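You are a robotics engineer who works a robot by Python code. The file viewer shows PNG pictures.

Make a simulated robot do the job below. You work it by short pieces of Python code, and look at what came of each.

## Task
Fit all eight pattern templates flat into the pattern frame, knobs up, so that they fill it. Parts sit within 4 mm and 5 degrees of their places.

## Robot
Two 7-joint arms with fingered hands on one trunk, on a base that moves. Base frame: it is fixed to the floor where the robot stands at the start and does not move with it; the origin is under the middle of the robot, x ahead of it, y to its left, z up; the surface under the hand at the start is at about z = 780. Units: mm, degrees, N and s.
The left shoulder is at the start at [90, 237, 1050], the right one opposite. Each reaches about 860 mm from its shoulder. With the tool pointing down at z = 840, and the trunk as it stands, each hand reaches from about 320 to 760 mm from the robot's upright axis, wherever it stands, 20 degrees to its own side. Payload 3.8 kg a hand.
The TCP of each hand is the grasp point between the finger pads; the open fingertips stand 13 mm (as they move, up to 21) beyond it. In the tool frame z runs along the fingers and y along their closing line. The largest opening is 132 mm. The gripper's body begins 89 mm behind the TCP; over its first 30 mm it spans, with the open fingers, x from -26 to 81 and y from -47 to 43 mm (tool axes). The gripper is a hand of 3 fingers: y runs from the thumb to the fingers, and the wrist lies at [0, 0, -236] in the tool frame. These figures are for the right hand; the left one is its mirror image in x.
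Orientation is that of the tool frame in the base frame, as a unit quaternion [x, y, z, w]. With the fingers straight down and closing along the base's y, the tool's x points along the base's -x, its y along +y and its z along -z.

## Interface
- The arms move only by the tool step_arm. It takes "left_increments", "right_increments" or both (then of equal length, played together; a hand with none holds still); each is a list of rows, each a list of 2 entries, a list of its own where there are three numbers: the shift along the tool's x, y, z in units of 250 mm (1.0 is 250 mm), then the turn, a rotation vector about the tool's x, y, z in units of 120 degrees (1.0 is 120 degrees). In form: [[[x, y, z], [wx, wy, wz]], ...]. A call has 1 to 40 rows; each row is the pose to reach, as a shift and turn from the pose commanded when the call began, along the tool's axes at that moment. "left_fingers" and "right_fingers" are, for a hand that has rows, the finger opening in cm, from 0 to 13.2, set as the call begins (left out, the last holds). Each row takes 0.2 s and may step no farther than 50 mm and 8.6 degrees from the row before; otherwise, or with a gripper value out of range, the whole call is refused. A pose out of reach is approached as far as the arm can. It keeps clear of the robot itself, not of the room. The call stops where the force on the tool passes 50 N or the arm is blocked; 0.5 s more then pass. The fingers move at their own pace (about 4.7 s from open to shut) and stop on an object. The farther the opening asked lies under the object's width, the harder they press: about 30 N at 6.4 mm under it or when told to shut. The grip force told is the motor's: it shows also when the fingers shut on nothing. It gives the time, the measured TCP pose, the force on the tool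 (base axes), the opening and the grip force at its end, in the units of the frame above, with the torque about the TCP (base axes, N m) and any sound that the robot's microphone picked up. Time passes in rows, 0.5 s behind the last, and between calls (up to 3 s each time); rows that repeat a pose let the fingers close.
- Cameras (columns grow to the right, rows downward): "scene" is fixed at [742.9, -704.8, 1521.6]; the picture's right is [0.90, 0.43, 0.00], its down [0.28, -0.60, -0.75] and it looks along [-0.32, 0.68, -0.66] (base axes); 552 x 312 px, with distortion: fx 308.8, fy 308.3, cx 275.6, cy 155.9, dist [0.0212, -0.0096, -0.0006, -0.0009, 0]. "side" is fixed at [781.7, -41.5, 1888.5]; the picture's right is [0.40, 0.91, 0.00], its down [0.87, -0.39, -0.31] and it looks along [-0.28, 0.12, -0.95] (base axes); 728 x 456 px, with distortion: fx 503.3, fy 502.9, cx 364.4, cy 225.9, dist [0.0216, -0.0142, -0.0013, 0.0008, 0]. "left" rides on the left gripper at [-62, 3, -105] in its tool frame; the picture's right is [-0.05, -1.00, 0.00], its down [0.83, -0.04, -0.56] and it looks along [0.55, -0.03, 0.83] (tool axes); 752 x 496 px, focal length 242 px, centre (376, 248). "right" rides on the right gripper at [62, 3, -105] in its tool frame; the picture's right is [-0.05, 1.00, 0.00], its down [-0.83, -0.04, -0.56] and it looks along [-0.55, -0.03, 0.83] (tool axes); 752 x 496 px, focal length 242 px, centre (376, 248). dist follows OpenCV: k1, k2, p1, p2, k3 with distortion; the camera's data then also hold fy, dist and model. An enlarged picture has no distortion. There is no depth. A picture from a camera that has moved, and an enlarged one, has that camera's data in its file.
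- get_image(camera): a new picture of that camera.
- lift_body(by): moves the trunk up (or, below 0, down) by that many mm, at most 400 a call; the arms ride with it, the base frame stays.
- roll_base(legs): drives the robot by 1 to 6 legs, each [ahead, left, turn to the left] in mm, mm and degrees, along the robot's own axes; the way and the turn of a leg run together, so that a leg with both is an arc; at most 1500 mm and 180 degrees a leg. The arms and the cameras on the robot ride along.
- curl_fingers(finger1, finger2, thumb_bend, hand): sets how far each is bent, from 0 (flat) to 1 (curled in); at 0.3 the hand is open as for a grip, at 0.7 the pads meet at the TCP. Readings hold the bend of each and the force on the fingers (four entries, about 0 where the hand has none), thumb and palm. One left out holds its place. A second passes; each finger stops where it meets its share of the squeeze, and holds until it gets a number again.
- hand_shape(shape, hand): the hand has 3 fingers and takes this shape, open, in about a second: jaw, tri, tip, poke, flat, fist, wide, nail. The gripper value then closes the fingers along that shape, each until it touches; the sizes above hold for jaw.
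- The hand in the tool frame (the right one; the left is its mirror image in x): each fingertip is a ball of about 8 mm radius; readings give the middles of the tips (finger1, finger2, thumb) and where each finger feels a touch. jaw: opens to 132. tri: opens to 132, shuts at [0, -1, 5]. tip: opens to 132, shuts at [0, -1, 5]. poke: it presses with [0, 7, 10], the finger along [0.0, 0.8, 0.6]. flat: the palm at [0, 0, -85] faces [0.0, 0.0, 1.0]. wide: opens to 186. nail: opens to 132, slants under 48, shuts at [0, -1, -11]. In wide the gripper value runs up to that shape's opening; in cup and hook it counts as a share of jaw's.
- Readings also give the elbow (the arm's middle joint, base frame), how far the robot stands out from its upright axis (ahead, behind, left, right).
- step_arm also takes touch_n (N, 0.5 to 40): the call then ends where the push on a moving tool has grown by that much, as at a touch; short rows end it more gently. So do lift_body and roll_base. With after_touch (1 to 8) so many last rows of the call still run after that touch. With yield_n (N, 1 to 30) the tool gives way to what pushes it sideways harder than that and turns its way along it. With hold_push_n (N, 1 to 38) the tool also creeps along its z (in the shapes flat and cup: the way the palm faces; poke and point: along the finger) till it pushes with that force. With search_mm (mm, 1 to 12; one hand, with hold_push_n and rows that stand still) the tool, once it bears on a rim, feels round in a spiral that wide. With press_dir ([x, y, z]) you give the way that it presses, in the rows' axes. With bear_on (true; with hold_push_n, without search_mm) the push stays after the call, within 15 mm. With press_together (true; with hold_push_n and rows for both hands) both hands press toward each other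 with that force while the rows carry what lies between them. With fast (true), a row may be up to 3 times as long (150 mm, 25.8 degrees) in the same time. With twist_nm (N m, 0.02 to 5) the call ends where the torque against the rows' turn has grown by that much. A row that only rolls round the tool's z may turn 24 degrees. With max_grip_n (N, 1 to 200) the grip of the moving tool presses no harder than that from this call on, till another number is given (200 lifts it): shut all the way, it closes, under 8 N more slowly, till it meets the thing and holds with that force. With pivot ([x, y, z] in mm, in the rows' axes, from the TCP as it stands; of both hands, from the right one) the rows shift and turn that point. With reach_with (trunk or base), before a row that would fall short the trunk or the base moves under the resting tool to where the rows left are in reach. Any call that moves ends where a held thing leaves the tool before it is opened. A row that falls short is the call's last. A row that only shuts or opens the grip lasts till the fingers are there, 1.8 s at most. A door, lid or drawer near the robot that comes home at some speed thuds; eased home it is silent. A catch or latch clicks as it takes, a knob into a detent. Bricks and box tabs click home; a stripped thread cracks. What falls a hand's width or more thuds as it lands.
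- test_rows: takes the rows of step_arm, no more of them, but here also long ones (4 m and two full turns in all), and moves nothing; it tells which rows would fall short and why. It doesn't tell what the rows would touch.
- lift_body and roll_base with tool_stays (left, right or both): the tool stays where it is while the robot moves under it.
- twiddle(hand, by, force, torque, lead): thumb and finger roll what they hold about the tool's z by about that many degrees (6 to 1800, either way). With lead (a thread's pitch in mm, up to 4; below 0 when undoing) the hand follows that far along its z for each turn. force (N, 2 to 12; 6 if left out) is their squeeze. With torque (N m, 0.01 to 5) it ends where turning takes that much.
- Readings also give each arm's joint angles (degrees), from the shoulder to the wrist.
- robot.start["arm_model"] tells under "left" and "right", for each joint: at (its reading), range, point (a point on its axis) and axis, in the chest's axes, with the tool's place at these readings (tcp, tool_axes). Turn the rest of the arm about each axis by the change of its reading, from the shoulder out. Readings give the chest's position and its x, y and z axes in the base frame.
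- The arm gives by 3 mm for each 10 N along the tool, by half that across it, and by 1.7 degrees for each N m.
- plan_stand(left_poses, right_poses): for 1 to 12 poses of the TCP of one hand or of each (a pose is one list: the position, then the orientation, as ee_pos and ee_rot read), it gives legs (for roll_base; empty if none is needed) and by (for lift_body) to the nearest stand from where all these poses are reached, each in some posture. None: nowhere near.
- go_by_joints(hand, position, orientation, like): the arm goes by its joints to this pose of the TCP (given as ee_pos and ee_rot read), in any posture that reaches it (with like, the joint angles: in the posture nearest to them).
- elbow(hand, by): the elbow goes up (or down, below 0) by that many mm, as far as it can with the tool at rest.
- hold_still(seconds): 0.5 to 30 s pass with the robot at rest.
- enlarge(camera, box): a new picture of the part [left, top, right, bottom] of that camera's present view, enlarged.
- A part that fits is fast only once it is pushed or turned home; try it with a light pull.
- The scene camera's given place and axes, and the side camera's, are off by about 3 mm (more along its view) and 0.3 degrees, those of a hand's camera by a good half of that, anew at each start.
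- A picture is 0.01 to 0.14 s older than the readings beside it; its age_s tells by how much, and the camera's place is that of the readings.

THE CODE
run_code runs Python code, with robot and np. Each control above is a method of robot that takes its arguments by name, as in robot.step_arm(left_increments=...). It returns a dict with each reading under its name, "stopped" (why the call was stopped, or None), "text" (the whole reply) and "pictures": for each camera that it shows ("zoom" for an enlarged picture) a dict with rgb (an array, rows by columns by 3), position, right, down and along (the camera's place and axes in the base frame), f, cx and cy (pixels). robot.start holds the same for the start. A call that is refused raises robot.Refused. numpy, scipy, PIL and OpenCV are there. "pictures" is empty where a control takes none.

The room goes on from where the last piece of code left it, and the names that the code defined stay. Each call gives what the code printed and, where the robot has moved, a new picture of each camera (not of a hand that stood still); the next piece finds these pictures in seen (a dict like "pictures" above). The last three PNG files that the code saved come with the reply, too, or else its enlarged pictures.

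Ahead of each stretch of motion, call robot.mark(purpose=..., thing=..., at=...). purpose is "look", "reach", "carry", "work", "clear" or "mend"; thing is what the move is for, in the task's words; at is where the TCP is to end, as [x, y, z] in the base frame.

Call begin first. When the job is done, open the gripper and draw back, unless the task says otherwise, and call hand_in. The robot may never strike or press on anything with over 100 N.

Request:
begin()

```text
The code runs in /workdir/runs/start0.
time_s: 0.0
left_ee_pos: [455.7, 368.1, 982.9]
left_ee_rot: [0.0, 1.0, 0.0, 0.001]
left_force: [-0.4, -0.1, 0.8]
left_ft_torque: [0.04, -0.02, -0.01]
left_finger_gap: 132.0
left_grasp_force: 0.1
left_shape: jaw
left_bend: [0.3, 0.3, 0.3]
left_finger forces: [0.0, 0.1, 0.0, 0.0, 0.1, 0.0]
left_fingertips: [[-11.4, 74.5, 4.5], [12.0, 74.3, 5.3], [-0.3, -74.5, 3.7]]
left_joint angles: [86.6, 91.9, -29.0, 105.4, -76.2, 112.5, -49.1]
left_elbow: [231.1, 527.7, 1101.5]
right_ee_pos: [433.6, -64.6, 981.4]
right_ee_rot: [0.001, 1.0, 0.0, 0.0]
right_force: [-1.1, 1.0, 0.7]
right_ft_torque: [0.0, 0.06, 0.0]
right_finger_gap: 131.9
right_grasp_force: 0.0
right_shape: jaw
right_bend: [0.3, 0.3, 0.3]
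right_finger forces: [0.0, 0.0, 0.0, 0.0, 0.0, 0.0]
right_fingertips: [[11.2, 73.5, 4.9], [-11.7, 74.0, 4.3], [0.3, -74.9, 3.8]]
right_joint angles: [115.7, 48.6, -49.2, 107.8, 102.8, -112.9, -1.5]
right_elbow: [398.3, -336.9, 1097.2]
trunk travel left (down, up): [-354.0, 127.0]
robot x, y, heading: [-2.3, -0.9, -0.1]
stands out: [543.0, 280.0, 594.0, 403.0]
chest position: [46.0, -0.2, 1052.7]
chest axes: [[0.8772, 0.0, -0.4801], [0.0, 1.0, 0.0], [0.4801, 0.0, 0.8772]]
at 0 s; pictures: scene, right, left, side
```

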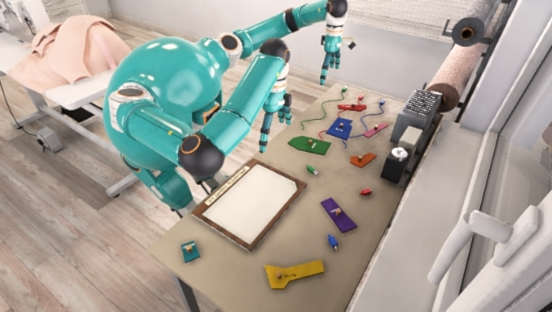

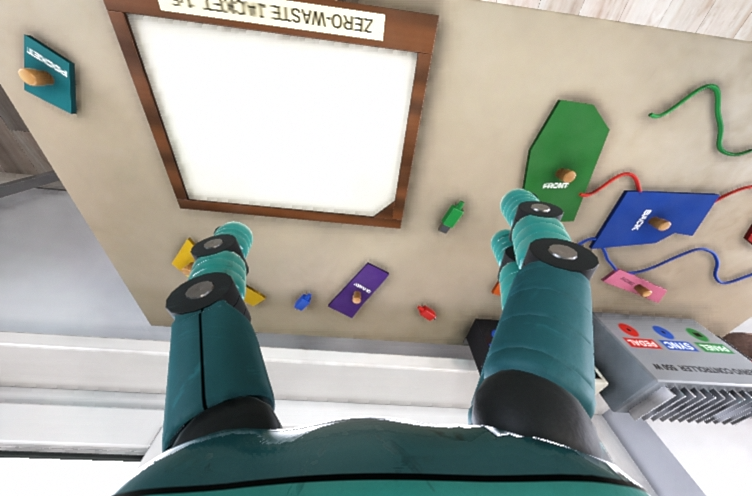

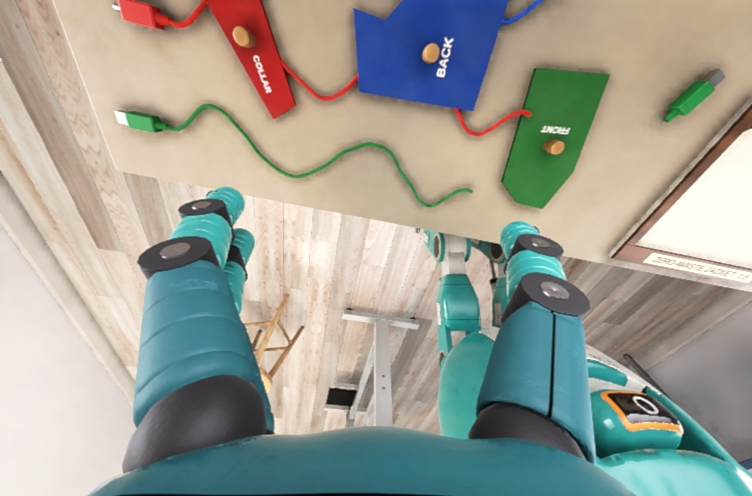

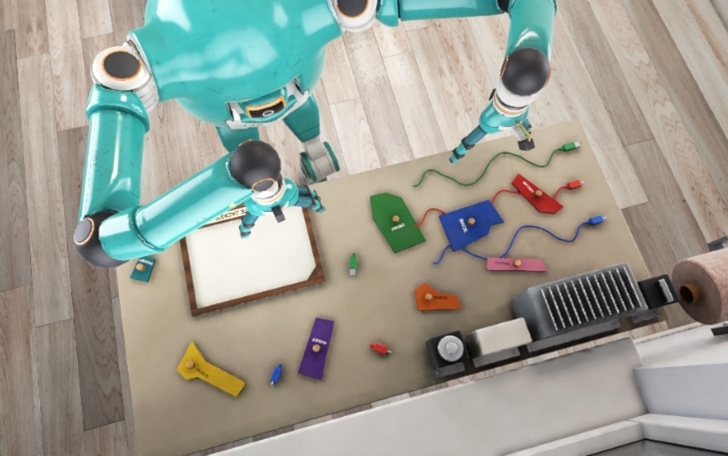

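```python
import cv2, json
from PIL import Image
print(robot.start.keys())
for k,v in robot.start['pictures'].items():
    print(k, {a:b for a,b in v.items() if a!='rgb'}, v['rgb'].shape)
print(robot.start['arm_model'])
def save(n,a): Image.fromarray(np.asarray(a).astype(np.uint8)).save(n)
r=robot.enlarge(camera='side',box=[100,180,400,420])
z=r['pictures']['zoom']; print({a:b for a,b in z.items() if a!='rgb'}, z['rgb'].shape); print(r['text'])
save('a.png',z['rgb'])
r=robot.enlarge(camera='side',box=[340,130,640,370])
z=r['pictures']['zoom']; save('b.png',z['rgb'])
```

```text
dict_keys(['stopped', 'text', 'time_s', 'left_ee_pos', 'left_ee_rot', 'left_force', 'left_ft_torque', 'left_finger_gap', 'left_grasp_force', 'left_shape', 'left_bend', 'left_finger forces', 'left_fingertips', 'left_joint angles', 'left_elbow', 'right_ee_pos', 'right_ee_rot', 'right_force', 'right_ft_torque', 'right_finger_gap', 'right_grasp_force', 'right_shape', 'right_bend', 'right_finger forces', 'right_fingertips', 'right_joint angles', 'right_elbow', 'trunk travel left (down, up)', 'robot x, y, heading', 'stands out', 'chest position', 'chest axes', 'pictures', 'arm_model'])
scene {'position': array([ 742.9, -704.8, 1521.6]), 'right': array([0.9032, 0.4293, 0.    ]), 'down': array([ 0.2835, -0.5964, -0.7509]), 'along': array([-0.3223,  0.6782, -0.6604]), 'f': 308.8, 'cx': 275.6, 'cy': 155.9, 'fy': 308.3, 'dist': array([ 0.0212, -0.0096, -0.0006, -0.0009,  0.    ]), 'model': 'radial', 'age_s': 0.109} (312, 552, 3)
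right {'position': array([ 372.4,  -60. , 1087.7]), 'right': array([0.0541, 0.9986, 0.001 ]), 'down': array([ 0.8298, -0.0455,  0.5562]), 'along': array([ 0.5554, -0.0292, -0.8311]), 'f': 242.5, 'cx': 376.0, 'cy': 248.0, 'age_s': 0.115} (496, 752, 3)
left {'position': array([ 517.4,  372.5, 1089.4]), 'right': array([ 5.270e-02, -9.986e-01,  5.000e-04]), 'down': array([-0.8306, -0.0436,  0.5552]), 'along': array([-0.5545, -0.0297, -0.8317]), 'f': 242.5, 'cx': 376.0, 'cy': 248.0, 'age_s': 0.103} (496, 752, 3)
side {'position': array([ 781.7,  -41.5, 1888.5]), 'right': array([0.4048, 0.9144, 0.    ]), 'down': array([ 0.87  , -0.3851, -0.3078]), 'along': array([-0.2815,  0.1246, -0.9514]), 'f': 503.3, 'cx': 364.4, 'cy': 225.9, 'fy': 502.9, 'dist': array([ 0.0216, -0.0142, -0.0013,  0.0008,  0.    ]), 'model': 'radial', 'age_s': 0.105} (456, 728, 3)
{'left': {'at': [86.64, 91.93, -28.95, 105.37, -76.19, 112.48, -49.07], 'range': [[-66.0, 170.0], [-23.0, 147.0], [-147.0, 147.0], [2.0, 144.0], [-164.0, 164.0], [-115.0, 115.0], [-172.0, 172.0]], 'point': [[20.0, 173.9, 0.0], [40.4, 237.2, 18.3], [65.8, 326.8, 44.5], [140.4, 524.8, 128.3], [192.8, 490.8, 206.0], [279.7, 368.6, 341.9], [306.1, 368.6, 293.7]], 'axis': [[0.0, -0.9553, -0.2955], [0.0585, -0.295, 0.9537], [-0.2628, -0.9262, -0.2704], [0.8143, -0.0626, -0.577], [-0.4293, 0.604, -0.6715], [0.5737, 0.7566, 0.3138], [-0.4803, 0.0005, 0.8771]], 'slides': [False, False, False, False, False, False, False], 'tcp': [393.2, 368.5, 134.6], 'tool_axes': [[-0.8771, -0.0016, -0.4803], [-0.0012, 1.0, -0.0012], [0.4803, -0.0005, -0.8771]]}, 'right': {'at': [115.7, 48.59, -49.23, 107.77, 102.84, -112.95, -1.46], 'range': [[-66.0, 170.0], [-23.0, 147.0], [-147.0, 147.0], [2.0, 144.0], [-164.0, 164.0], [-115.0, 115.0], [-172.0, 172.0]],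 'point': [[20.0, -173.9, 0.0], [38.4, -234.3, 27.9], [112.8, -271.8, 77.0], [288.5, -334.6, 207.4], [295.0, -250.2, 260.2], [261.5, -64.0, 331.9], [287.9, -64.0, 283.7]], 'axis': [[0.0, -0.9553, 0.2955], [0.4336, -0.2663, -0.8609], [0.7692, -0.3883, 0.5076], [-0.635, -0.3744, 0.6757], [-0.1659, 0.9204, 0.3541], [0.8767, -0.0267, 0.4802], [0.4804, 0.0004, -0.8771]], 'slides': [False, False, False, False, False, False, False], 'tcp': [375.0, -63.9, 124.6], 'tool_axes': [[-0.8771, 0.0013, -0.4804], [0.001, 1.0, 0.001], [0.4804, 0.0004, -0.8771]]}}
{'position': array([ 781.7,  -41.5, 1888.5]), 'right': array([0.4048, 0.9144, 0.    ]), 'down': array([ 0.87  , -0.3851, -0.3078]), 'along': array([-0.2815,  0.1246, -0.9514]), 'f': 951.3, 'cx': 579.3, 'cy': 86.7, 'age_s': 0.105} (453, 728, 3)
1.89 times; it has an f, cx and cy of its own
at 0 s; pictures: a.png, b.png
```

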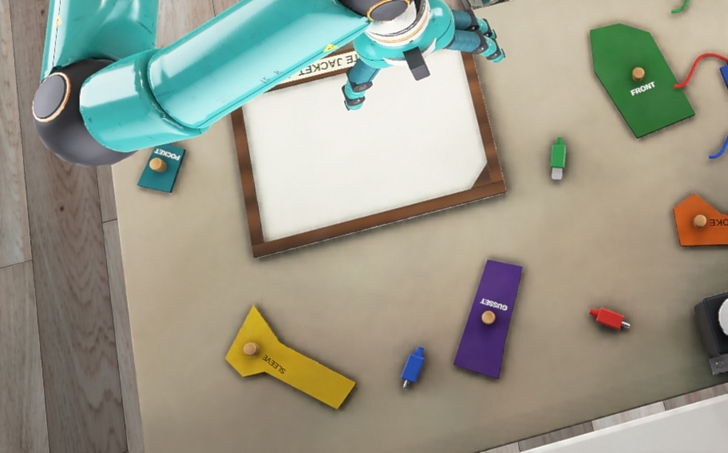

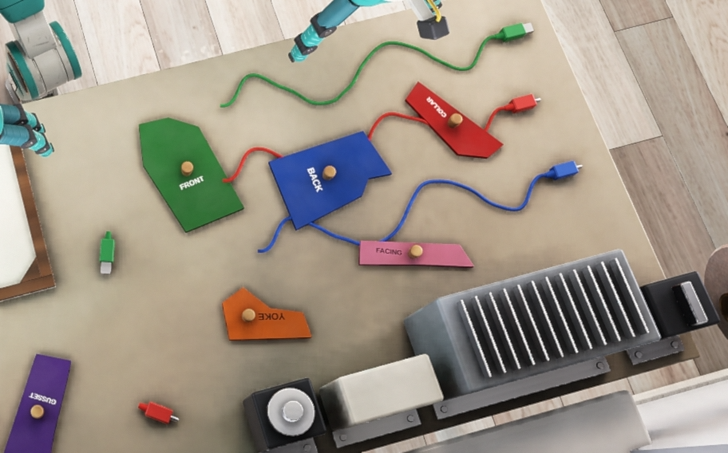

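```python
def zoom(cam,cx,cy,s=6):
    W,H={'side':(728,456),'scene':(552,312),'left':(752,496),'right':(752,496)}[cam]
    w,h=W/s,H/s
    l=min(max(cx-w/2,0),W-w); t=min(max(cy-h/2,0),H-h)
    return robot.enlarge(camera=cam,box=[l,t,l+w,t+h])['pictures']['zoom']
cent={'front':(397,222),'back':(471,225),'collar':(537,194),'facing':(517,264),'yoke':(437,297),'gusset':(316,348),'sleeve':(211,369),'pocket':(143,268)}
Z={k:zoom('side',*v) for k,v in cent.items()}
ks=list(Z)
def grid(ims,nc):
    h=max(i.shape[0] for i in ims); w=max(i.shape[1] for i in ims)
    nr=(len(ims)+nc-1)//nc
    o=np.zeros((nr*h,nc*w,3),np.uint8)
    for n,i in enumerate(ims): o[(n//nc)*h:(n//nc)*h+i.shape[0],(n%nc)*w:(n%nc)*w+i.shape[1]]=i
    return o
save('a.png',grid([Z[k]['rgb'] for k in ks[:4]],2)); save('b.png',grid([Z[k]['rgb'] for k in ks[4:]],2))
print([(Z[k]['f'],Z[k]['cx'],Z[k]['cy'],Z[k]['rgb'].shape) for k in ks])
```

```text
[(2998.8, 170.0, 249.7, (453, 728, 3)), (3002.0, -270.2, 231.9, (453, 728, 3)), (3005.2, -662.5, 416.3, (453, 728, 3)), (3002.0, -543.1, -0.6, (453, 728, 3)), (2998.8, -67.9, -197.4, (453, 728, 3)), (3005.2, 652.7, -502.7, (453, 728, 3)), (3005.2, 1278.1, -627.4, (453, 728, 3)), (3005.2, 1682.2, -24.9, (453, 728, 3))]
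at 0 s; pictures: a.png, b.png
```

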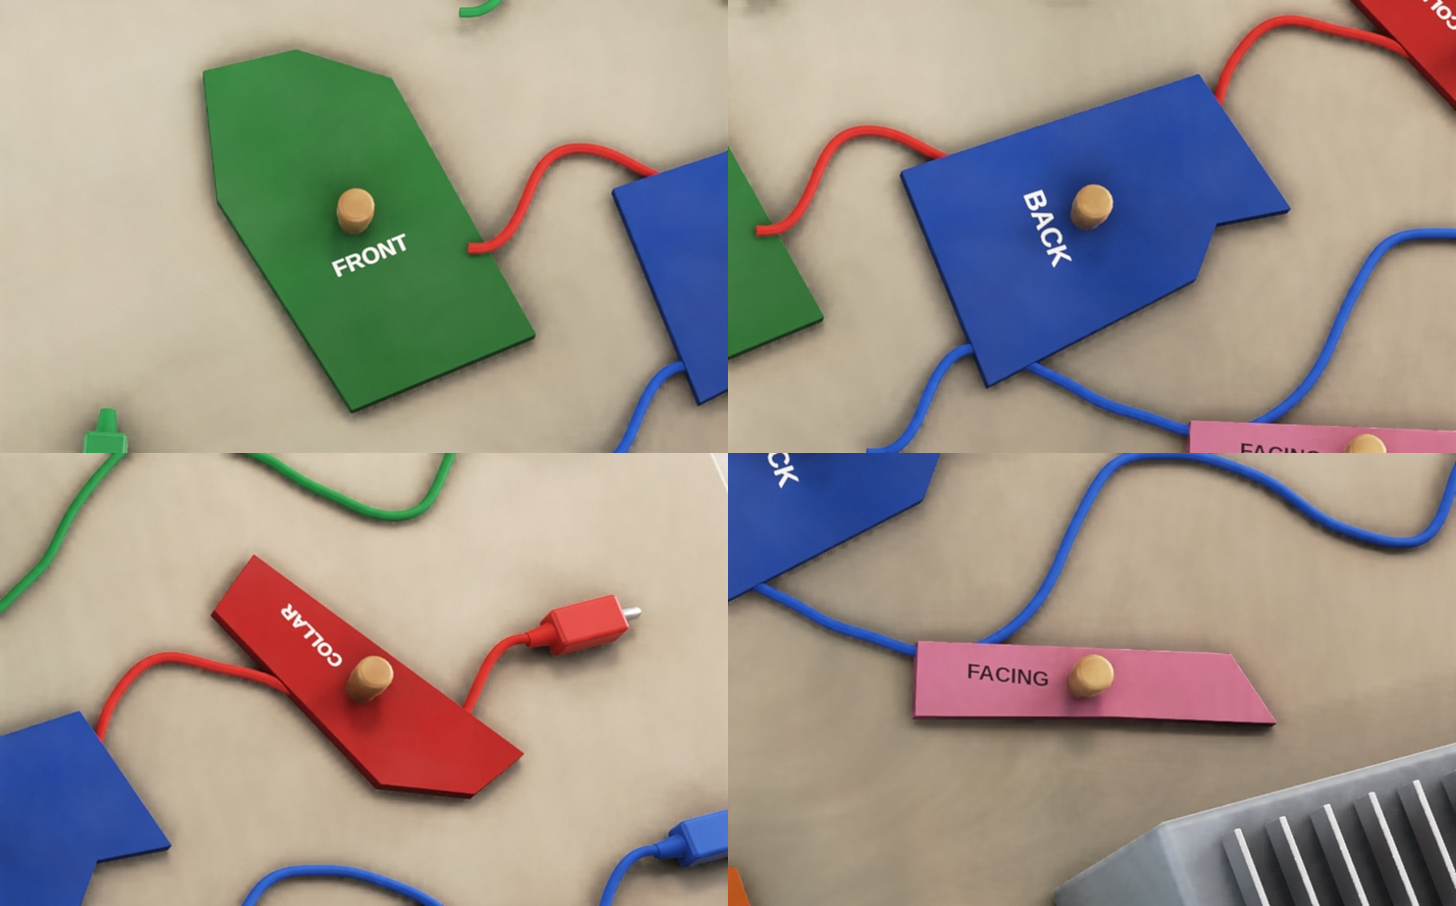

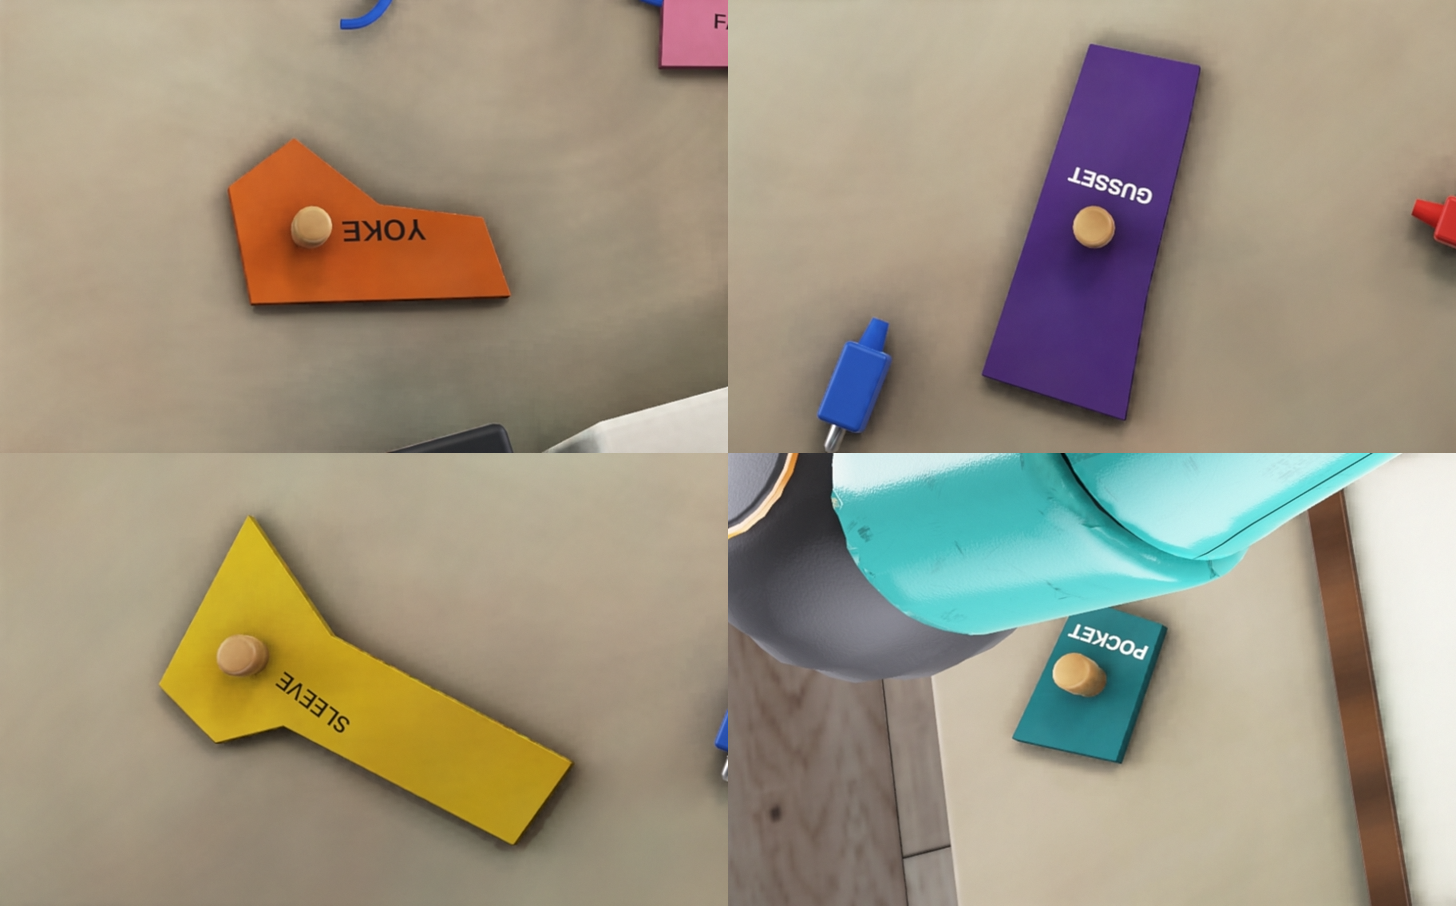

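```python
ZL={'front':zoom('left',552,137,3),'back':zoom('left',430,70,3.5),'collar':zoom('left',250,62,4)}
ZR={'front':zoom('right',568,160,3.5),'back':zoom('right',655,220,5),'facing':zoom('right',635,285,6),'gusset':zoom('right',359,290,6),'pocket':zoom('right',62,75,5)}
save('a.png',grid([ZL[k]['rgb'] for k in ZL]+[ZR['pocket']['rgb']],2))
save('b.png',grid([ZR[k]['rgb'] for k in list(ZR)[:4]],2))
cs={'front':(310,145),'back':(340,128),'collar':(352,106),'facing':(375,129),'yoke':(362,159),'gusset':(338,214),'sleeve':(294,273),'pocket':(190,250)}
ZS={k:zoom('scene',*v) for k,v in cs.items()}
save('c.png',grid([ZS[k]['rgb'] for k in ks],3))
```

```text
at 0 s; pictures: a.png, b.png, c.png
```

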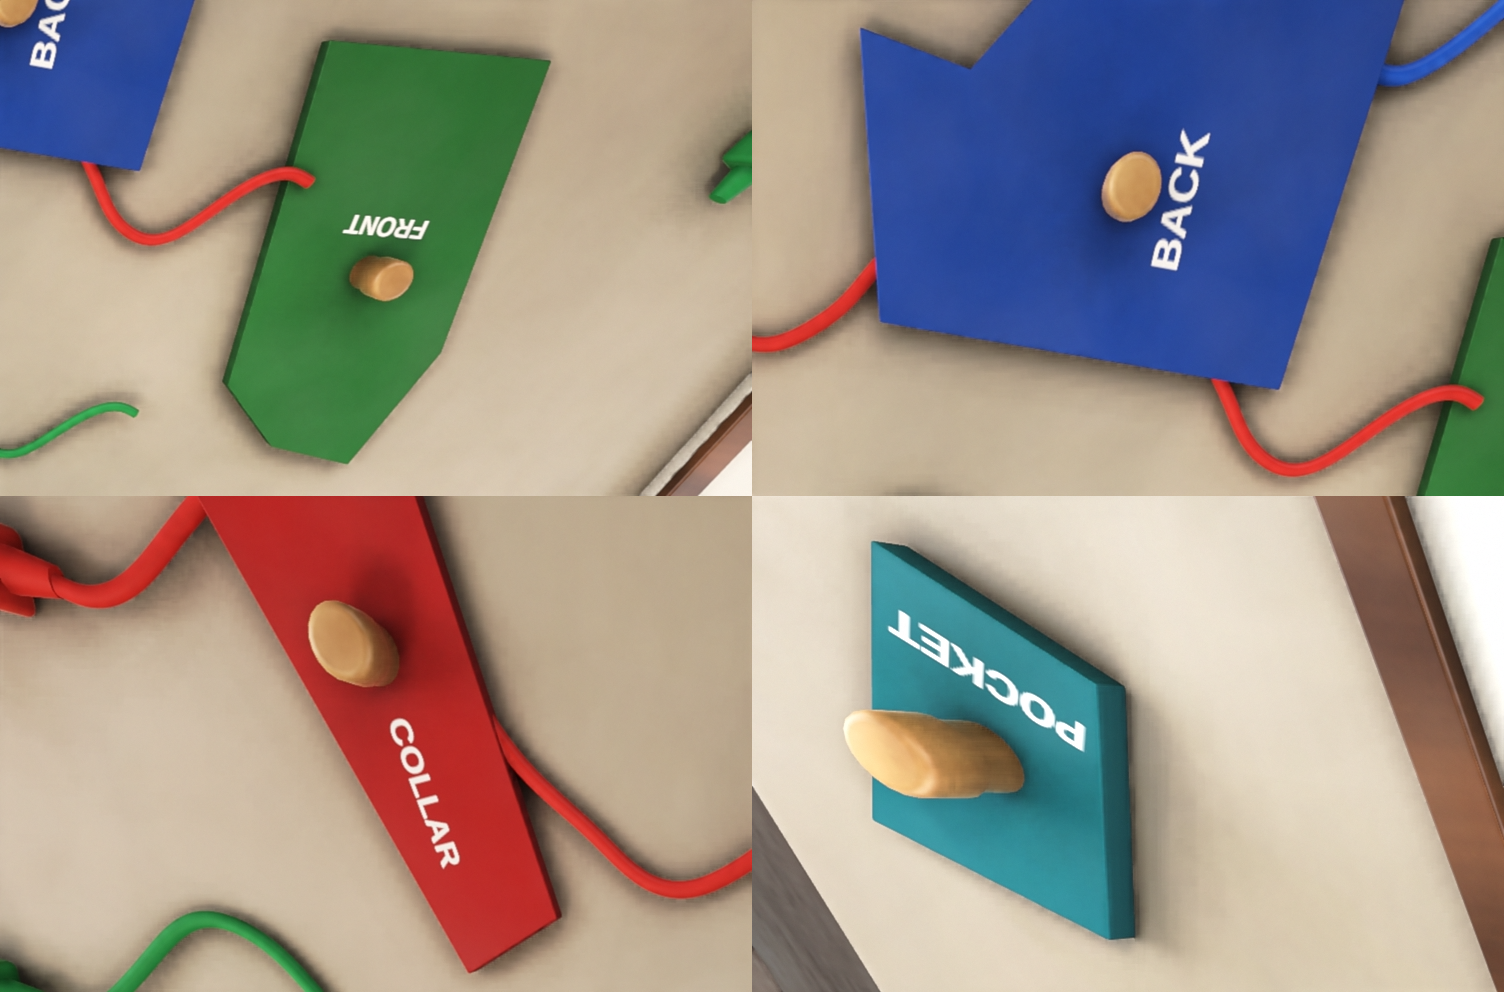

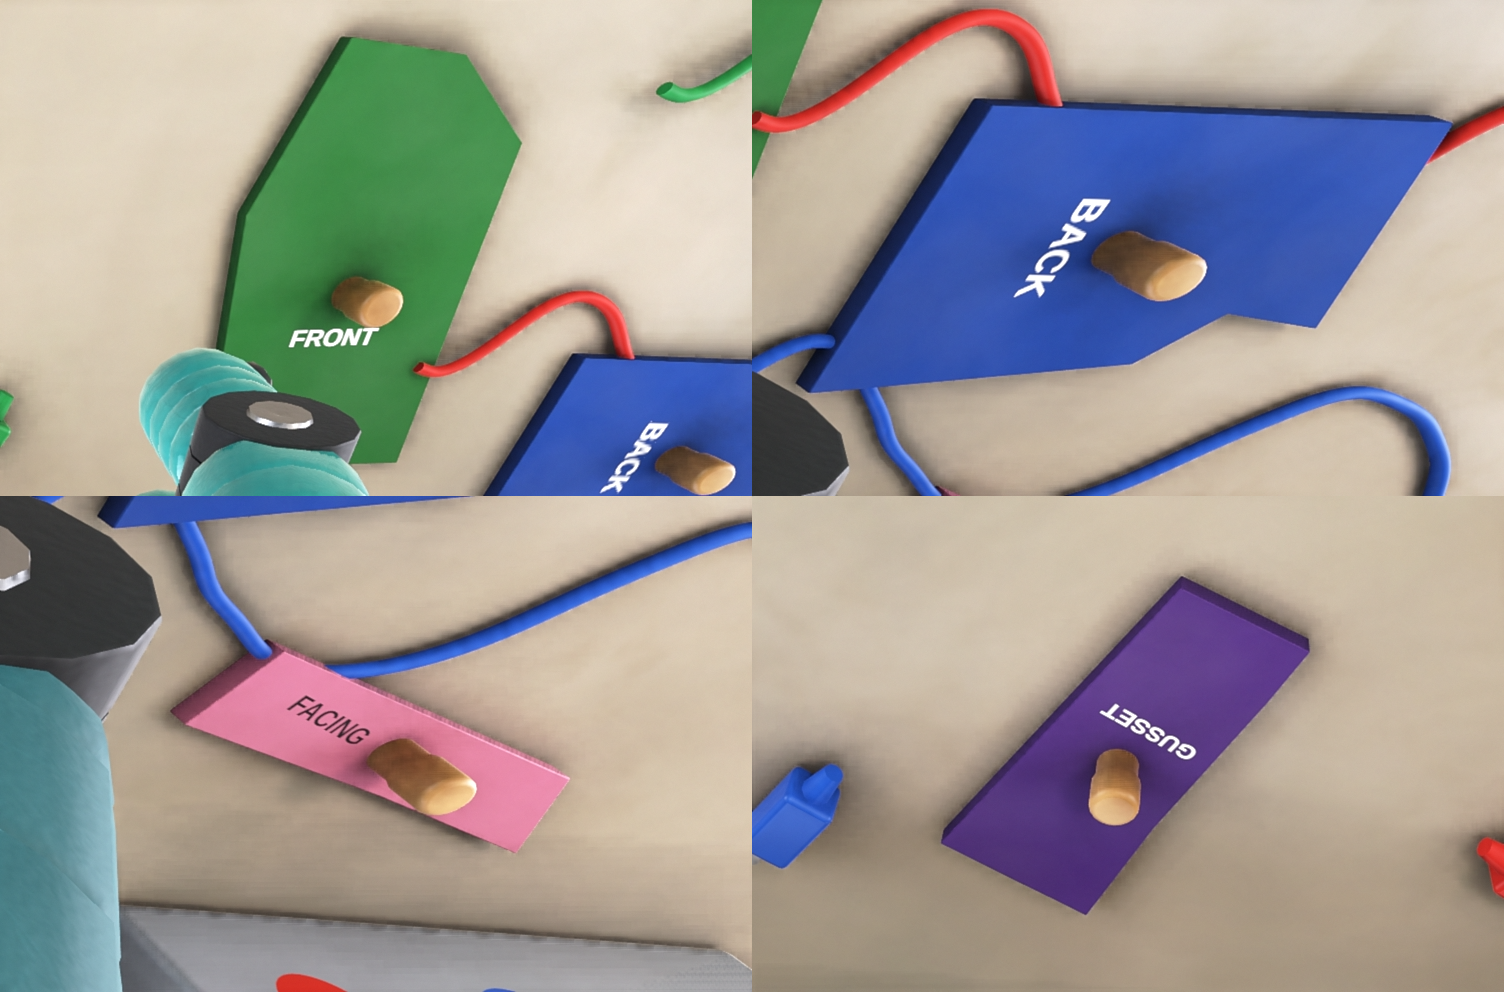

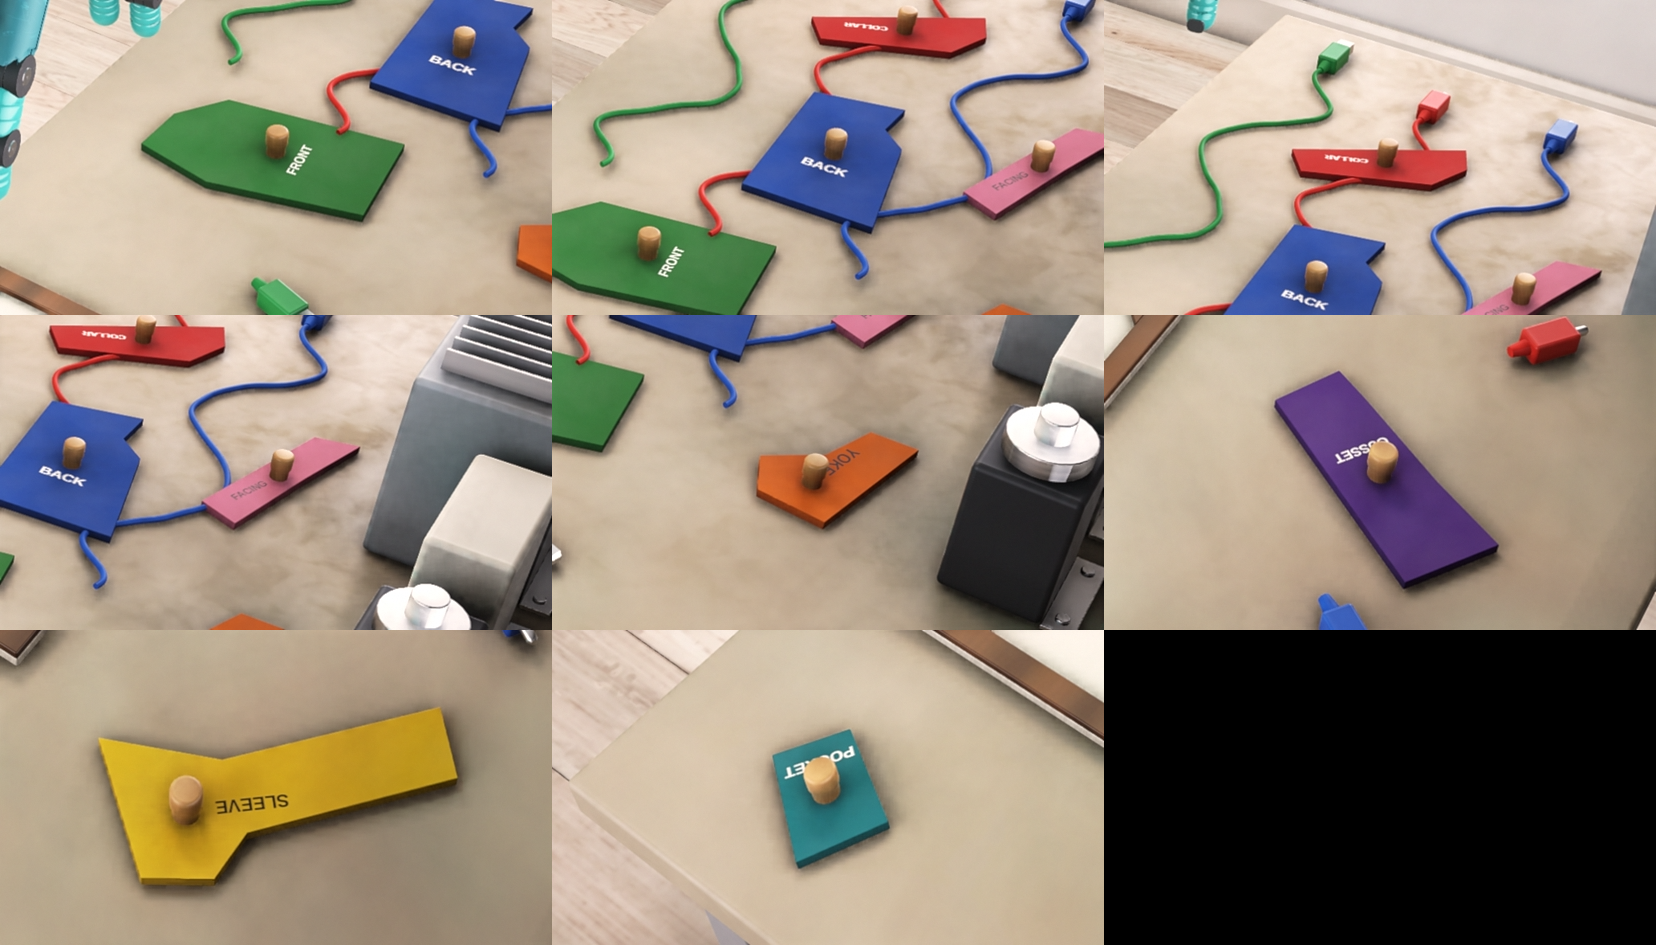

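```python
from scipy.spatial.transform import Rotation as Rot
def ray(c,u,v):
    d=c['along']+c['right']*(u-c['cx'])/c['f']+c['down']*(v-c['cy'])/c.get('fy',c['f'])
    return d/np.linalg.norm(d)
def hit(c,u,v,z):
    d=ray(c,u,v); return c['position']+d*(z-c['position'][2])/d[2]
def proj(c,P):
    d=np.asarray(P,float)-c['position']
    zz=d@c['along']
    return np.stack([c['cx']+c['f']*(d@c['right'])/zz, c['cy']+c.get('fy',c['f'])*(d@c['down'])/zz],-1)
def tri(obs):
    A=np.zeros((3,3));b=np.zeros(3)
    for c,u,v in obs:
        d=ray(c,u,v);M=np.eye(3)-np.outer(d,d);A+=M;b+=M@c['position']
    P=np.linalg.solve(A,b)
    return P,[round(float(np.linalg.norm(np.cross(P-c['position'],ray(c,u,v)))),1) for c,u,v in obs]
np.set_printoptions(precision=2,suppress=True,linewidth=160)
print(tri([(ZL['front'],389,279),(ZR['front'],381,303)]))
print(tri([(ZL['front'],389,279),(ZR['front'],381,303),(Z['front'],356,207),(ZS['front'],277,130)]))
print(tri([(ZL['front'],348,463),(ZR['front'],351,38)]))
print(tri([(ZL['front'],441,353),(ZR['front'],246,214)]))
print(tri([(ZL['back'],1280-752,389),(ZR['back'],991-752,106)]))
print(tri([(ZL['back'],861-752,28),(ZR['back'],1316-752,328)]))
FR=[zoom('right',140,38,6),zoom('right',410,50,6),zoom('right',195,190,6),zoom('right',385,205,6)]
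save('a.png',grid([z['rgb'] for z in FR],2))
FS=[zoom('side',200,250,6),zoom('side',295,220,6),zoom('side',215,295,6),zoom('side',300,275,6)]
save('b.png',grid([z['rgb'] for z in FS],2))
FC=[zoom('scene',215,208,6),zoom('scene',255,175,6),zoom('scene',250,232,6),zoom('scene',285,190,6)]
save('c.png',grid([z['rgb'] for z in FC],2))
```

```text
(array([472.38, 166.16, 799.72]), [1.6, 1.6])
(array([472.35, 169.07, 801.18]), [1.5, 4.0, 3.9, 1.6])
(array([393.27, 137.71, 784.95]), [2.7, 2.7])
(array([443.52, 120.5 , 785.14]), [2.3, 2.3])
(array([502.56, 263.1 , 783.62]), [2.6, 2.6])
(array([578.22, 395.1 , 782.23]), [2.5, 2.5])
at 0 s; pictures: a.png, b.png, c.png
```

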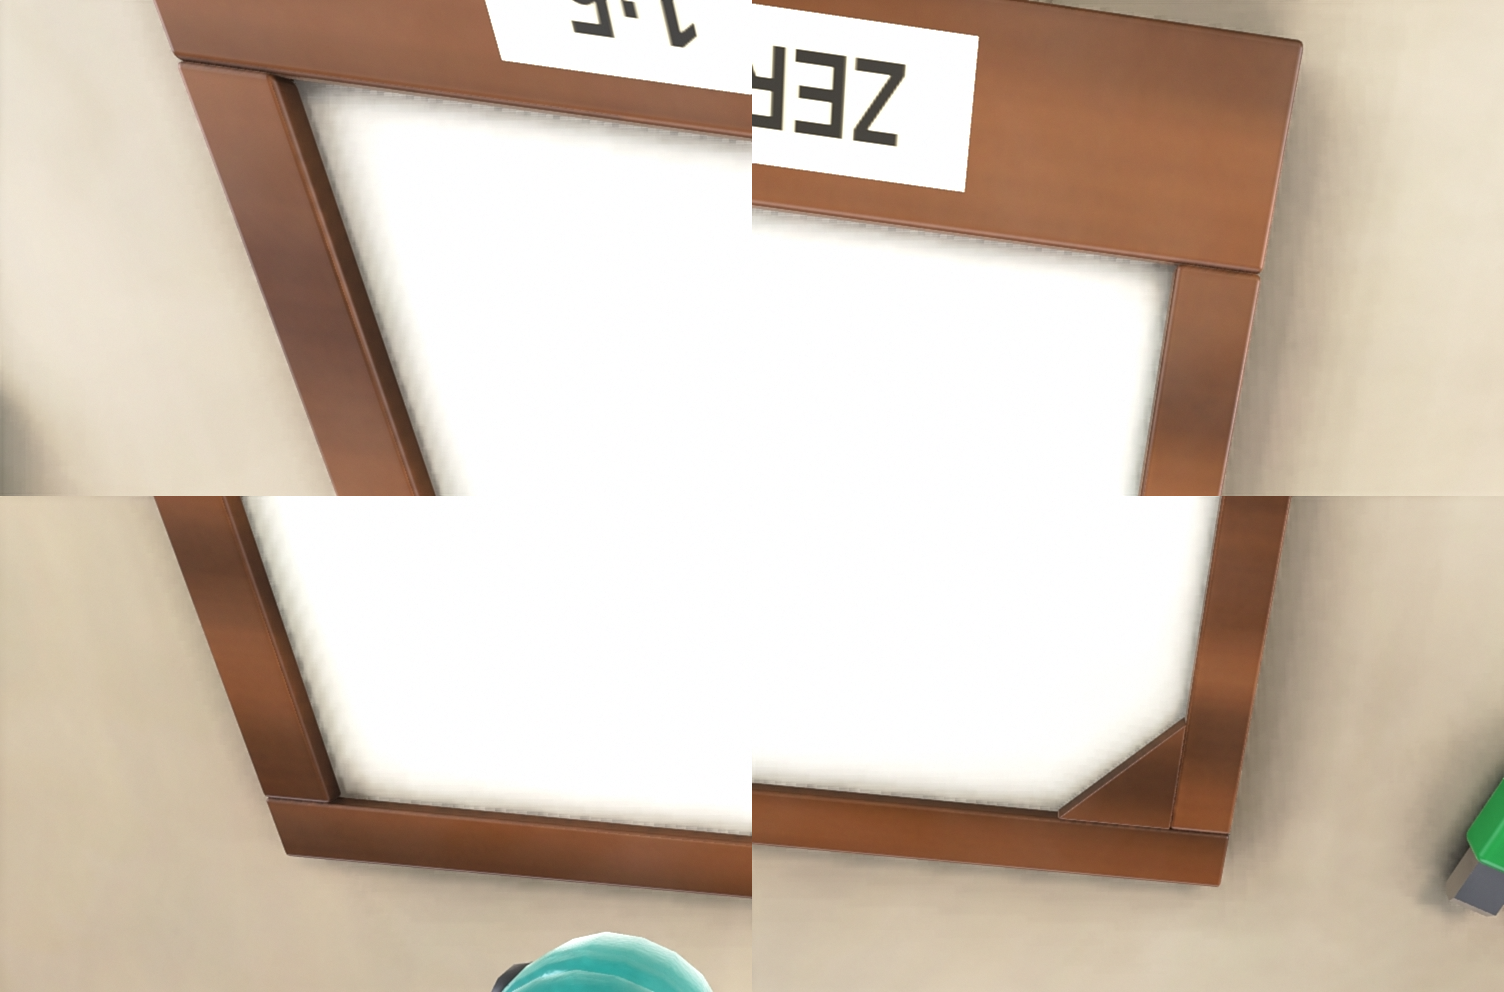

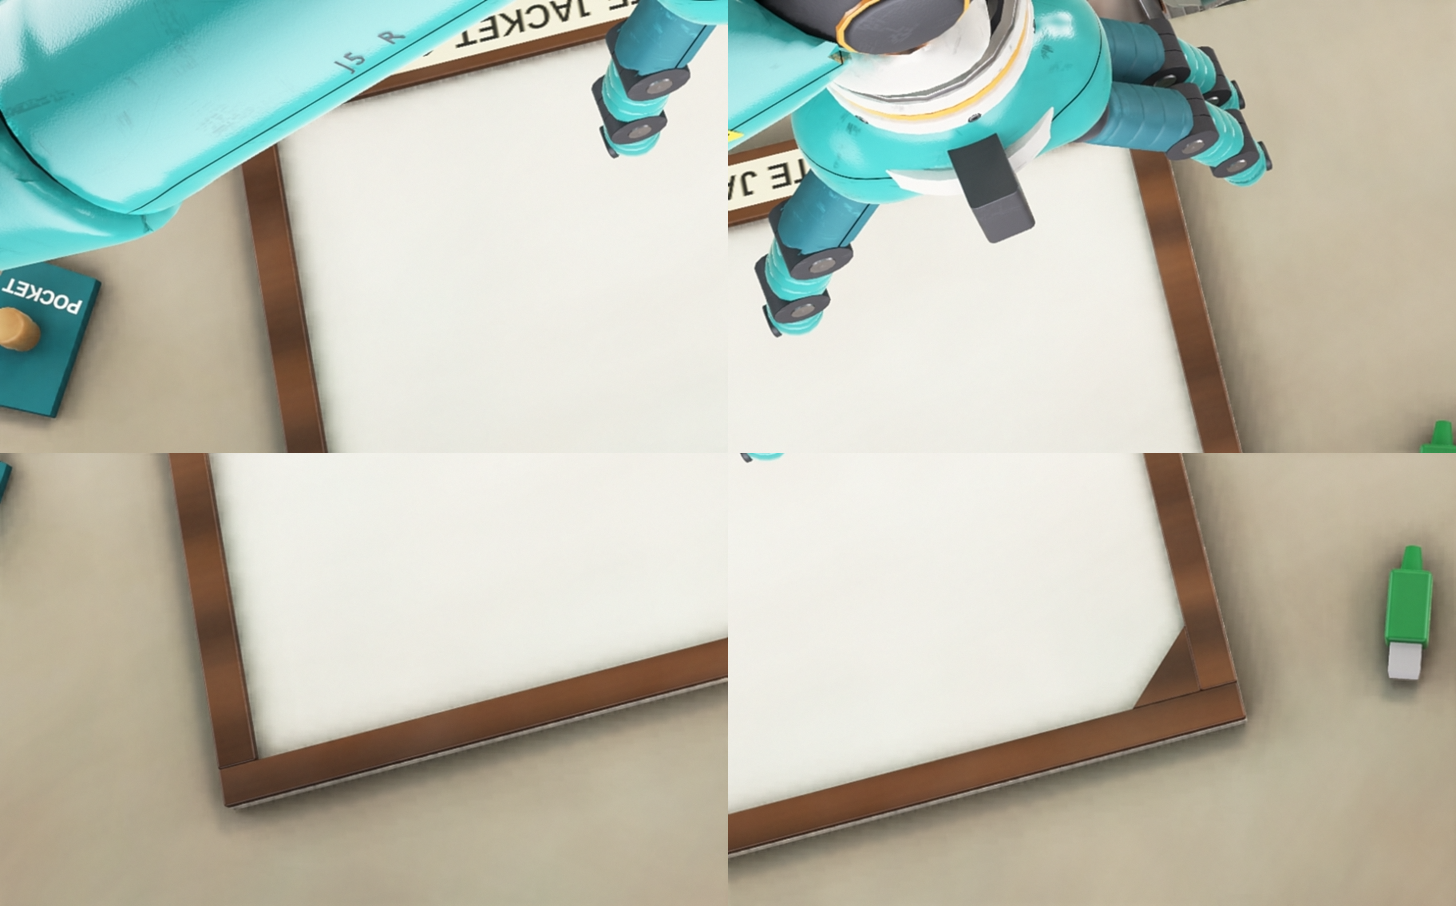

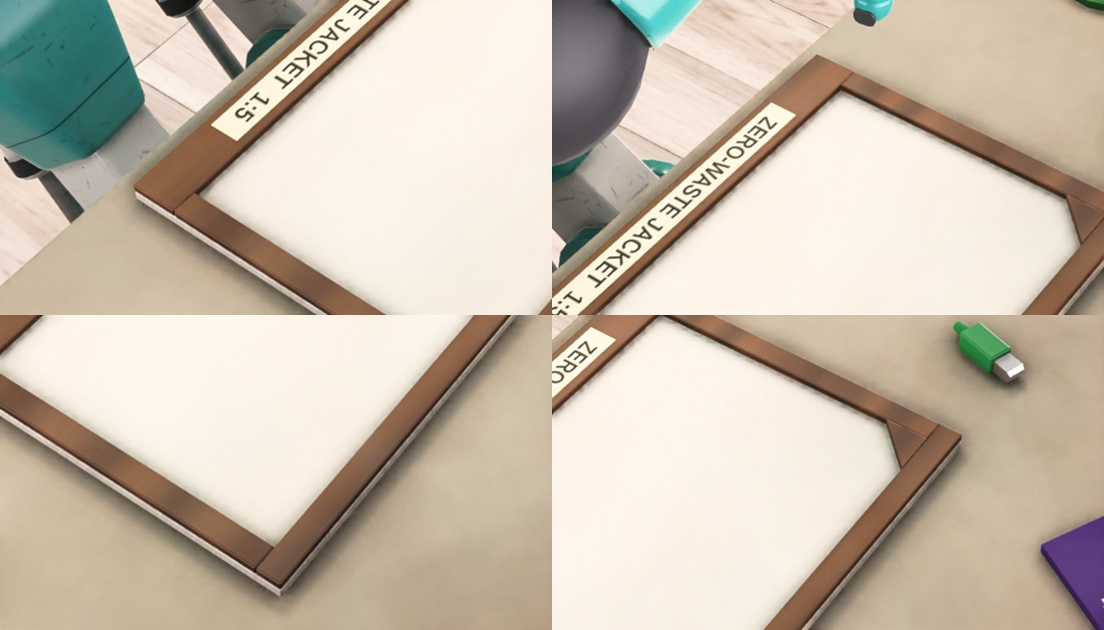

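```python
px={'front':[(203,71),(297,49),(391,78),(535,334),(351,409),(216,199)],
'back':[(173,173),(471,74),(562,208),(488,223),(468,278),(259,384)],
'collar':[(254,102),(523,300),(472,341),(379,331),(212,158)],
'facing':[(190,188),(502,201),(548,269),(360,262),(186,263)],
'yoke':[(294,139),(378,204),(484,217),(510,295),(251,302),(228,188)],
'gusset':[(362,44),(472,66),(422,280),(398,419),(254,375)],
'sleeve':[(249,62),(332,183),(571,308),(513,391),(284,273),(216,289),(159,231)],
'pocket':[(351,143),(434,174),(389,308),(285,285)]}
def area(P): return 0.5*np.sum(P[:,0]*np.roll(P[:,1],-1)-P[:,1]*np.roll(P[:,0],-1))
poly={}
def desc(P):
    e=np.roll(P,-1,0)-P; L=np.linalg.norm(e,axis=1); a=np.degrees(np.arctan2(e[:,1],e[:,0]))
    ang=180-((a-np.roll(a,1)+180)%360-180)
    return ' '.join('v%d<%.1f> %.1f'%(i,ang[i],L[i]) for i in range(len(P)))
for k in ks:
    P=np.array([hit(Z[k],u,v,784)[:2] for u,v in px[k]])
    if area(P)<0: P=P[::-1]
    poly[k]=P; print(k,round(area(P)),desc(P))
print(sum(area(p) for p in poly.values()))
fr=np.array([hit(FR[0],275,75,788),hit(FR[2],333,802-496,788),hit(FR[3],1060-752,818-496,788),hit(FR[3],1185-752,723-496,788),hit(FR[1],1176-752,264,788)])[:,:2]
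print(fr,area(fr),desc(fr))
import matplotlib
```

```text
front 11111 v0<154.1> 98.7 v1<98.4> 77.1 v2<86.0> 117.7 v3<135.1> 38.9 v4<147.5> 38.4 v5<98.8> 53.6
back 10181 v0<81.8> 92.8 v1<140.0> 24.2 v2<235.2> 29.8 v3<72.6> 63.6 v4<100.1> 126.0 v5<90.3> 89.7
collar 4807 v0<103.2> 93.5 v1<135.4> 36.0 v2<135.6> 27.7 v3<78.7> 128.7 v4<87.2> 30.7
facing 3387 v0<82.4> 65.5 v1<182.5> 70.5 v2<59.0> 30.0 v3<121.3> 117.8 v4<94.8> 29.3
yoke 3949 v0<116.6> 42.9 v1<98.1> 95.3 v2<76.2> 29.9 v3<112.4> 39.4 v4<211.9> 38.9 v5<104.8> 31.3
gusset 5683 v0<89.5> 53.3 v1<82.6> 47.9 v2<183.5> 77.3 v3<88.9> 41.1 v4<95.5> 121.0
sleeve 5776 v0<107.7> 29.7 v1<125.7> 24.0 v2<218.2> 92.5 v3<98.2> 33.0 v4<82.3> 97.7 v5<205.4> 54.0 v6<62.6> 63.9
pocket 2083 v0<84.9> 41.0 v1<88.9> 52.4 v2<98.9> 35.2 v3<87.3> 57.4
46975.412712461315
[[ 305.42 -284.09]
 [ 483.07 -312.7 ]
 [ 522.    -70.99]
 [ 500.38  -42.19]
 [ 348.14  -17.73]] 48246.57501256643 v0<90.0> 179.9 v1<90.0> 244.8 v2<134.0> 36.0 v3<136.0> 154.2 v4<90.0> 269.8
Traceback (most recent call last):
  File "code5", line 23, in <module>
    import matplotlib
ModuleNotFoundError: No module named 'matplotlib'
at 0 s; pictures: none, as the robot has not moved
```

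```python
from scipy.optimize import least_squares
# hand-picked correspondences: name -> list of (group, cam, u, v)
O={}
def add(n,g,c,u,v): O.setdefault(n,[]).append((g,c,u,v))
for k in ks:
    for i,(u,v) in enumerate(px[k]):
        if (k,i) not in [('pocket',0)]: add((k,i),'side',Z[k],u,v)
for i,p in enumerate([(348,463),(277,447),(232,381),(329,41),(550,61),(441,353)]): add(('front',i),'left',ZL['front'],*p)
for i,p in {0:(351,38),1:(467,55),2:(522,143),3:(398,462),5:(246,214)}.items(): add(('front',i),'right',ZR['front'],*p)
for i,p in {0:(528,389),1:(129,321),2:(109,28),3:(219,69)}.items(): add(('back',i),'left',ZL['back'],*p)
for i,p in {0:(239,106),1:(700,123),2:(564,328),3:(475,314),4:(381,364),5:(60,393)}.items(): add(('back',i),'right',ZR['back'],*p)
for i,p in {0:(470,477),4:(556,421)}.items(): add(('collar',i),'left',ZL['collar'],*p)
for i,p in {0:(285,155),1:(570,282),2:(514,357),4:(186,229)}.items(): add(('facing',i),'right',ZR['facing'],*p)
for i,p in {0:(430,92),1:(558,156),3:(334,419),4:(190,348)}.items(): add(('gusset',i),'right',ZR['gusset'],*p)
for i,p in {0:(120,45),1:(346,188),2:(358,443),3:(121,323)}.items(): add(('pocket',i),'right',ZR['pocket'],*p)
for i,p in enumerate([(99,108),(223,129),(440,77),(458,147),(247,202),(215,248),(140,248)]): add(('sleeve',i),'scene',ZS['sleeve'],*p)
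for i,p in enumerate([(220,124),(298,99),(337,193),(246,232)]): add(('pocket',i),'scene',ZS['pocket'],*p)
for i,p in {0:(171,85),1:(235,56),3:(394,231),4:(301,267)}.items(): add(('gusset',i),'scene',ZS['gusset'],*p)
for i,p in {0:(142,144),1:(173,113),2:(229,99),3:(404,144),4:(362,215),5:(207,183)}.items(): add(('front',i),'scene',ZS['front'],*p)
for i,p in {0:(188,150),1:(362,151),2:(362,170),3:(328,185),4:(193,170)}.items(): add(('collar',i),'scene',ZS['collar'],*p)
for i,p in {0:(206,141),2:(318,116),3:(366,133),4:(271,207),5:(204,173)}.items(): add(('yoke',i),'scene',ZS['yoke'],*p)
# frame outer top corners
add(('F',0),'right',FR[2],287,359); add(('F',0),'side',FS[2],225,352); add(('F',0),'scene',FC[2],280,270)
add(('F',1),'right',FR[3],468,390); add(('F',1),'side',FS[3],518,264); add(('F',1),'scene',FC[3],410,120)
add(('F',2),'right',FR[1],551,40); add(('F',2),'scene',FC[1],263,54)
add(('F',3),'right',FR[2],332,306); add(('F',3),'side',FS[2],255,307); add(('F',3),'scene',FC[2],274,231)
add(('F',4),'right',FR[3],419,332); add(('F',4),'side',FS[3],472,238); add(('F',4),'scene',FC[3],373,123)
groups=['side','scene','left','right']
def corr(c,d):
    R=Rot.from_rotvec(np.radians(d[3:6])).as_matrix()
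    o=dict(c); o['position']=c['position']+d[:3]
    for a in('right','down','along'): o[a]=R@c[a]
    return o
names=list(O)
P0=np.array([hit(O[n][0][1],O[n][0][2],O[n][0][3],784)[:2] for n in names])
sig={'side':[3,3,4,.3,.3,.3],'scene':[3,4,4,.3,.3,.3],'left':[1.8]*3+[.18]*3,'right':[1.8]*3+[.18]*3}
def res(x):
    D={g:x[6*i:6*i+6] for i,g in enumerate(groups)}; zt,zf=x[24:26]; P=x[26:].reshape(-1,2); r=[]
    for n,p in zip(names,P):
        for g,c,u,v in O[n]:
            r+=list((proj(corr(c,D[g]),[*p,zf if n[0]=='F' else zt])-[u,v])/1.0)
    for g in groups: r+=list(D[g]/sig[g])
    return np.array(r)
s=least_squares(res,np.r_[np.zeros(24),784,788,P0.ravel()],loss='soft_l1',f_scale=2)
x=s.x; D={g:x[6*i:6*i+6] for i,g in enumerate(groups)}; print(D,x[24:26]); r=res(x); print(np.sqrt(np.mean(r**2)),np.abs(r).max())
C=np.linalg.inv(s.jac.T@s.jac); print(np.sqrt(np.diag(C))[:26])
PT=dict(zip(names,x[26:].reshape(-1,2)))
for k in ks:
    P=np.array([PT[(k,i)] for i in range(len(px[k]))])
    if area(P)<0: P=P[::-1]
    poly[k]=P; print(k,round(area(P)),desc(P))
print([PT[('F',i)] for i in range(5)], np.linalg.norm(PT[('F',3)]-PT[('F',4)]))
```

```text
{'side': array([-1.09, -1.49, -2.14, -0.16, -0.02, -0.03]), 'scene': array([ 0.51, -2.14, -1.  ,  0.2 , -0.26,  0.13]), 'left': array([ 1.11,  0.21, -1.45, -0.01, -0.21, -0.06]), 'right': array([-0.89,  0.75,  2.34,  0.09,  0.2 ,  0.16])} [785.14 789.8 ]
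0.7501945253509599 4.042943938517851
[2.22 1.97 2.46 0.09 0.11 0.1  1.94 2.61 1.95 0.05 0.08 0.1  1.43 1.5  1.45 0.13 0.17 0.11 1.34 1.28 1.44 0.04 0.05 0.1  1.9  1.9 ]
front 11022 v0<154.2> 98.4 v1<98.4> 77.1 v2<85.8> 116.9 v3<135.5> 39.4 v4<147.1> 37.8 v5<99.0> 53.2
back 10111 v0<81.9> 92.0 v1<140.0> 23.9 v2<235.5> 29.7 v3<72.3> 63.6 v4<100.6> 125.0 v5<89.7> 90.2
collar 4709 v0<104.8> 93.2 v1<134.8> 35.8 v2<136.0> 27.5 v3<78.4> 128.6 v4<86.0> 29.7
facing 3375 v0<83.4> 64.8 v1<182.9> 69.8 v2<59.6> 30.3 v3<120.2> 117.3 v4<93.9> 29.1
yoke 3927 v0<116.7> 43.1 v1<97.9> 95.1 v2<76.0> 29.9 v3<112.5> 39.2 v4<212.1> 39.1 v5<104.8> 30.9
gusset 5641 v0<89.9> 52.5 v1<83.0> 48.1 v2<182.6> 77.0 v3<89.3> 40.8 v4<95.2> 120.9
sleeve 5758 v0<107.1> 29.9 v1<125.4> 23.8 v2<218.8> 92.6 v3<98.2> 32.9 v4<82.4> 97.7 v5<205.1> 53.9 v6<62.9> 63.7
pocket 2071 v0<84.7> 40.7 v1<89.4> 53.0 v2<96.0> 35.0 v3<90.0> 56.5
[array([ 493.29, -327.07]), array([539.92, -32.66]), array([320.34,   1.56]), array([ 481.74, -311.33]), array([523.89, -44.1 ])] 270.5315337963339
at 0 s; pictures: none, as the robot has not moved
```

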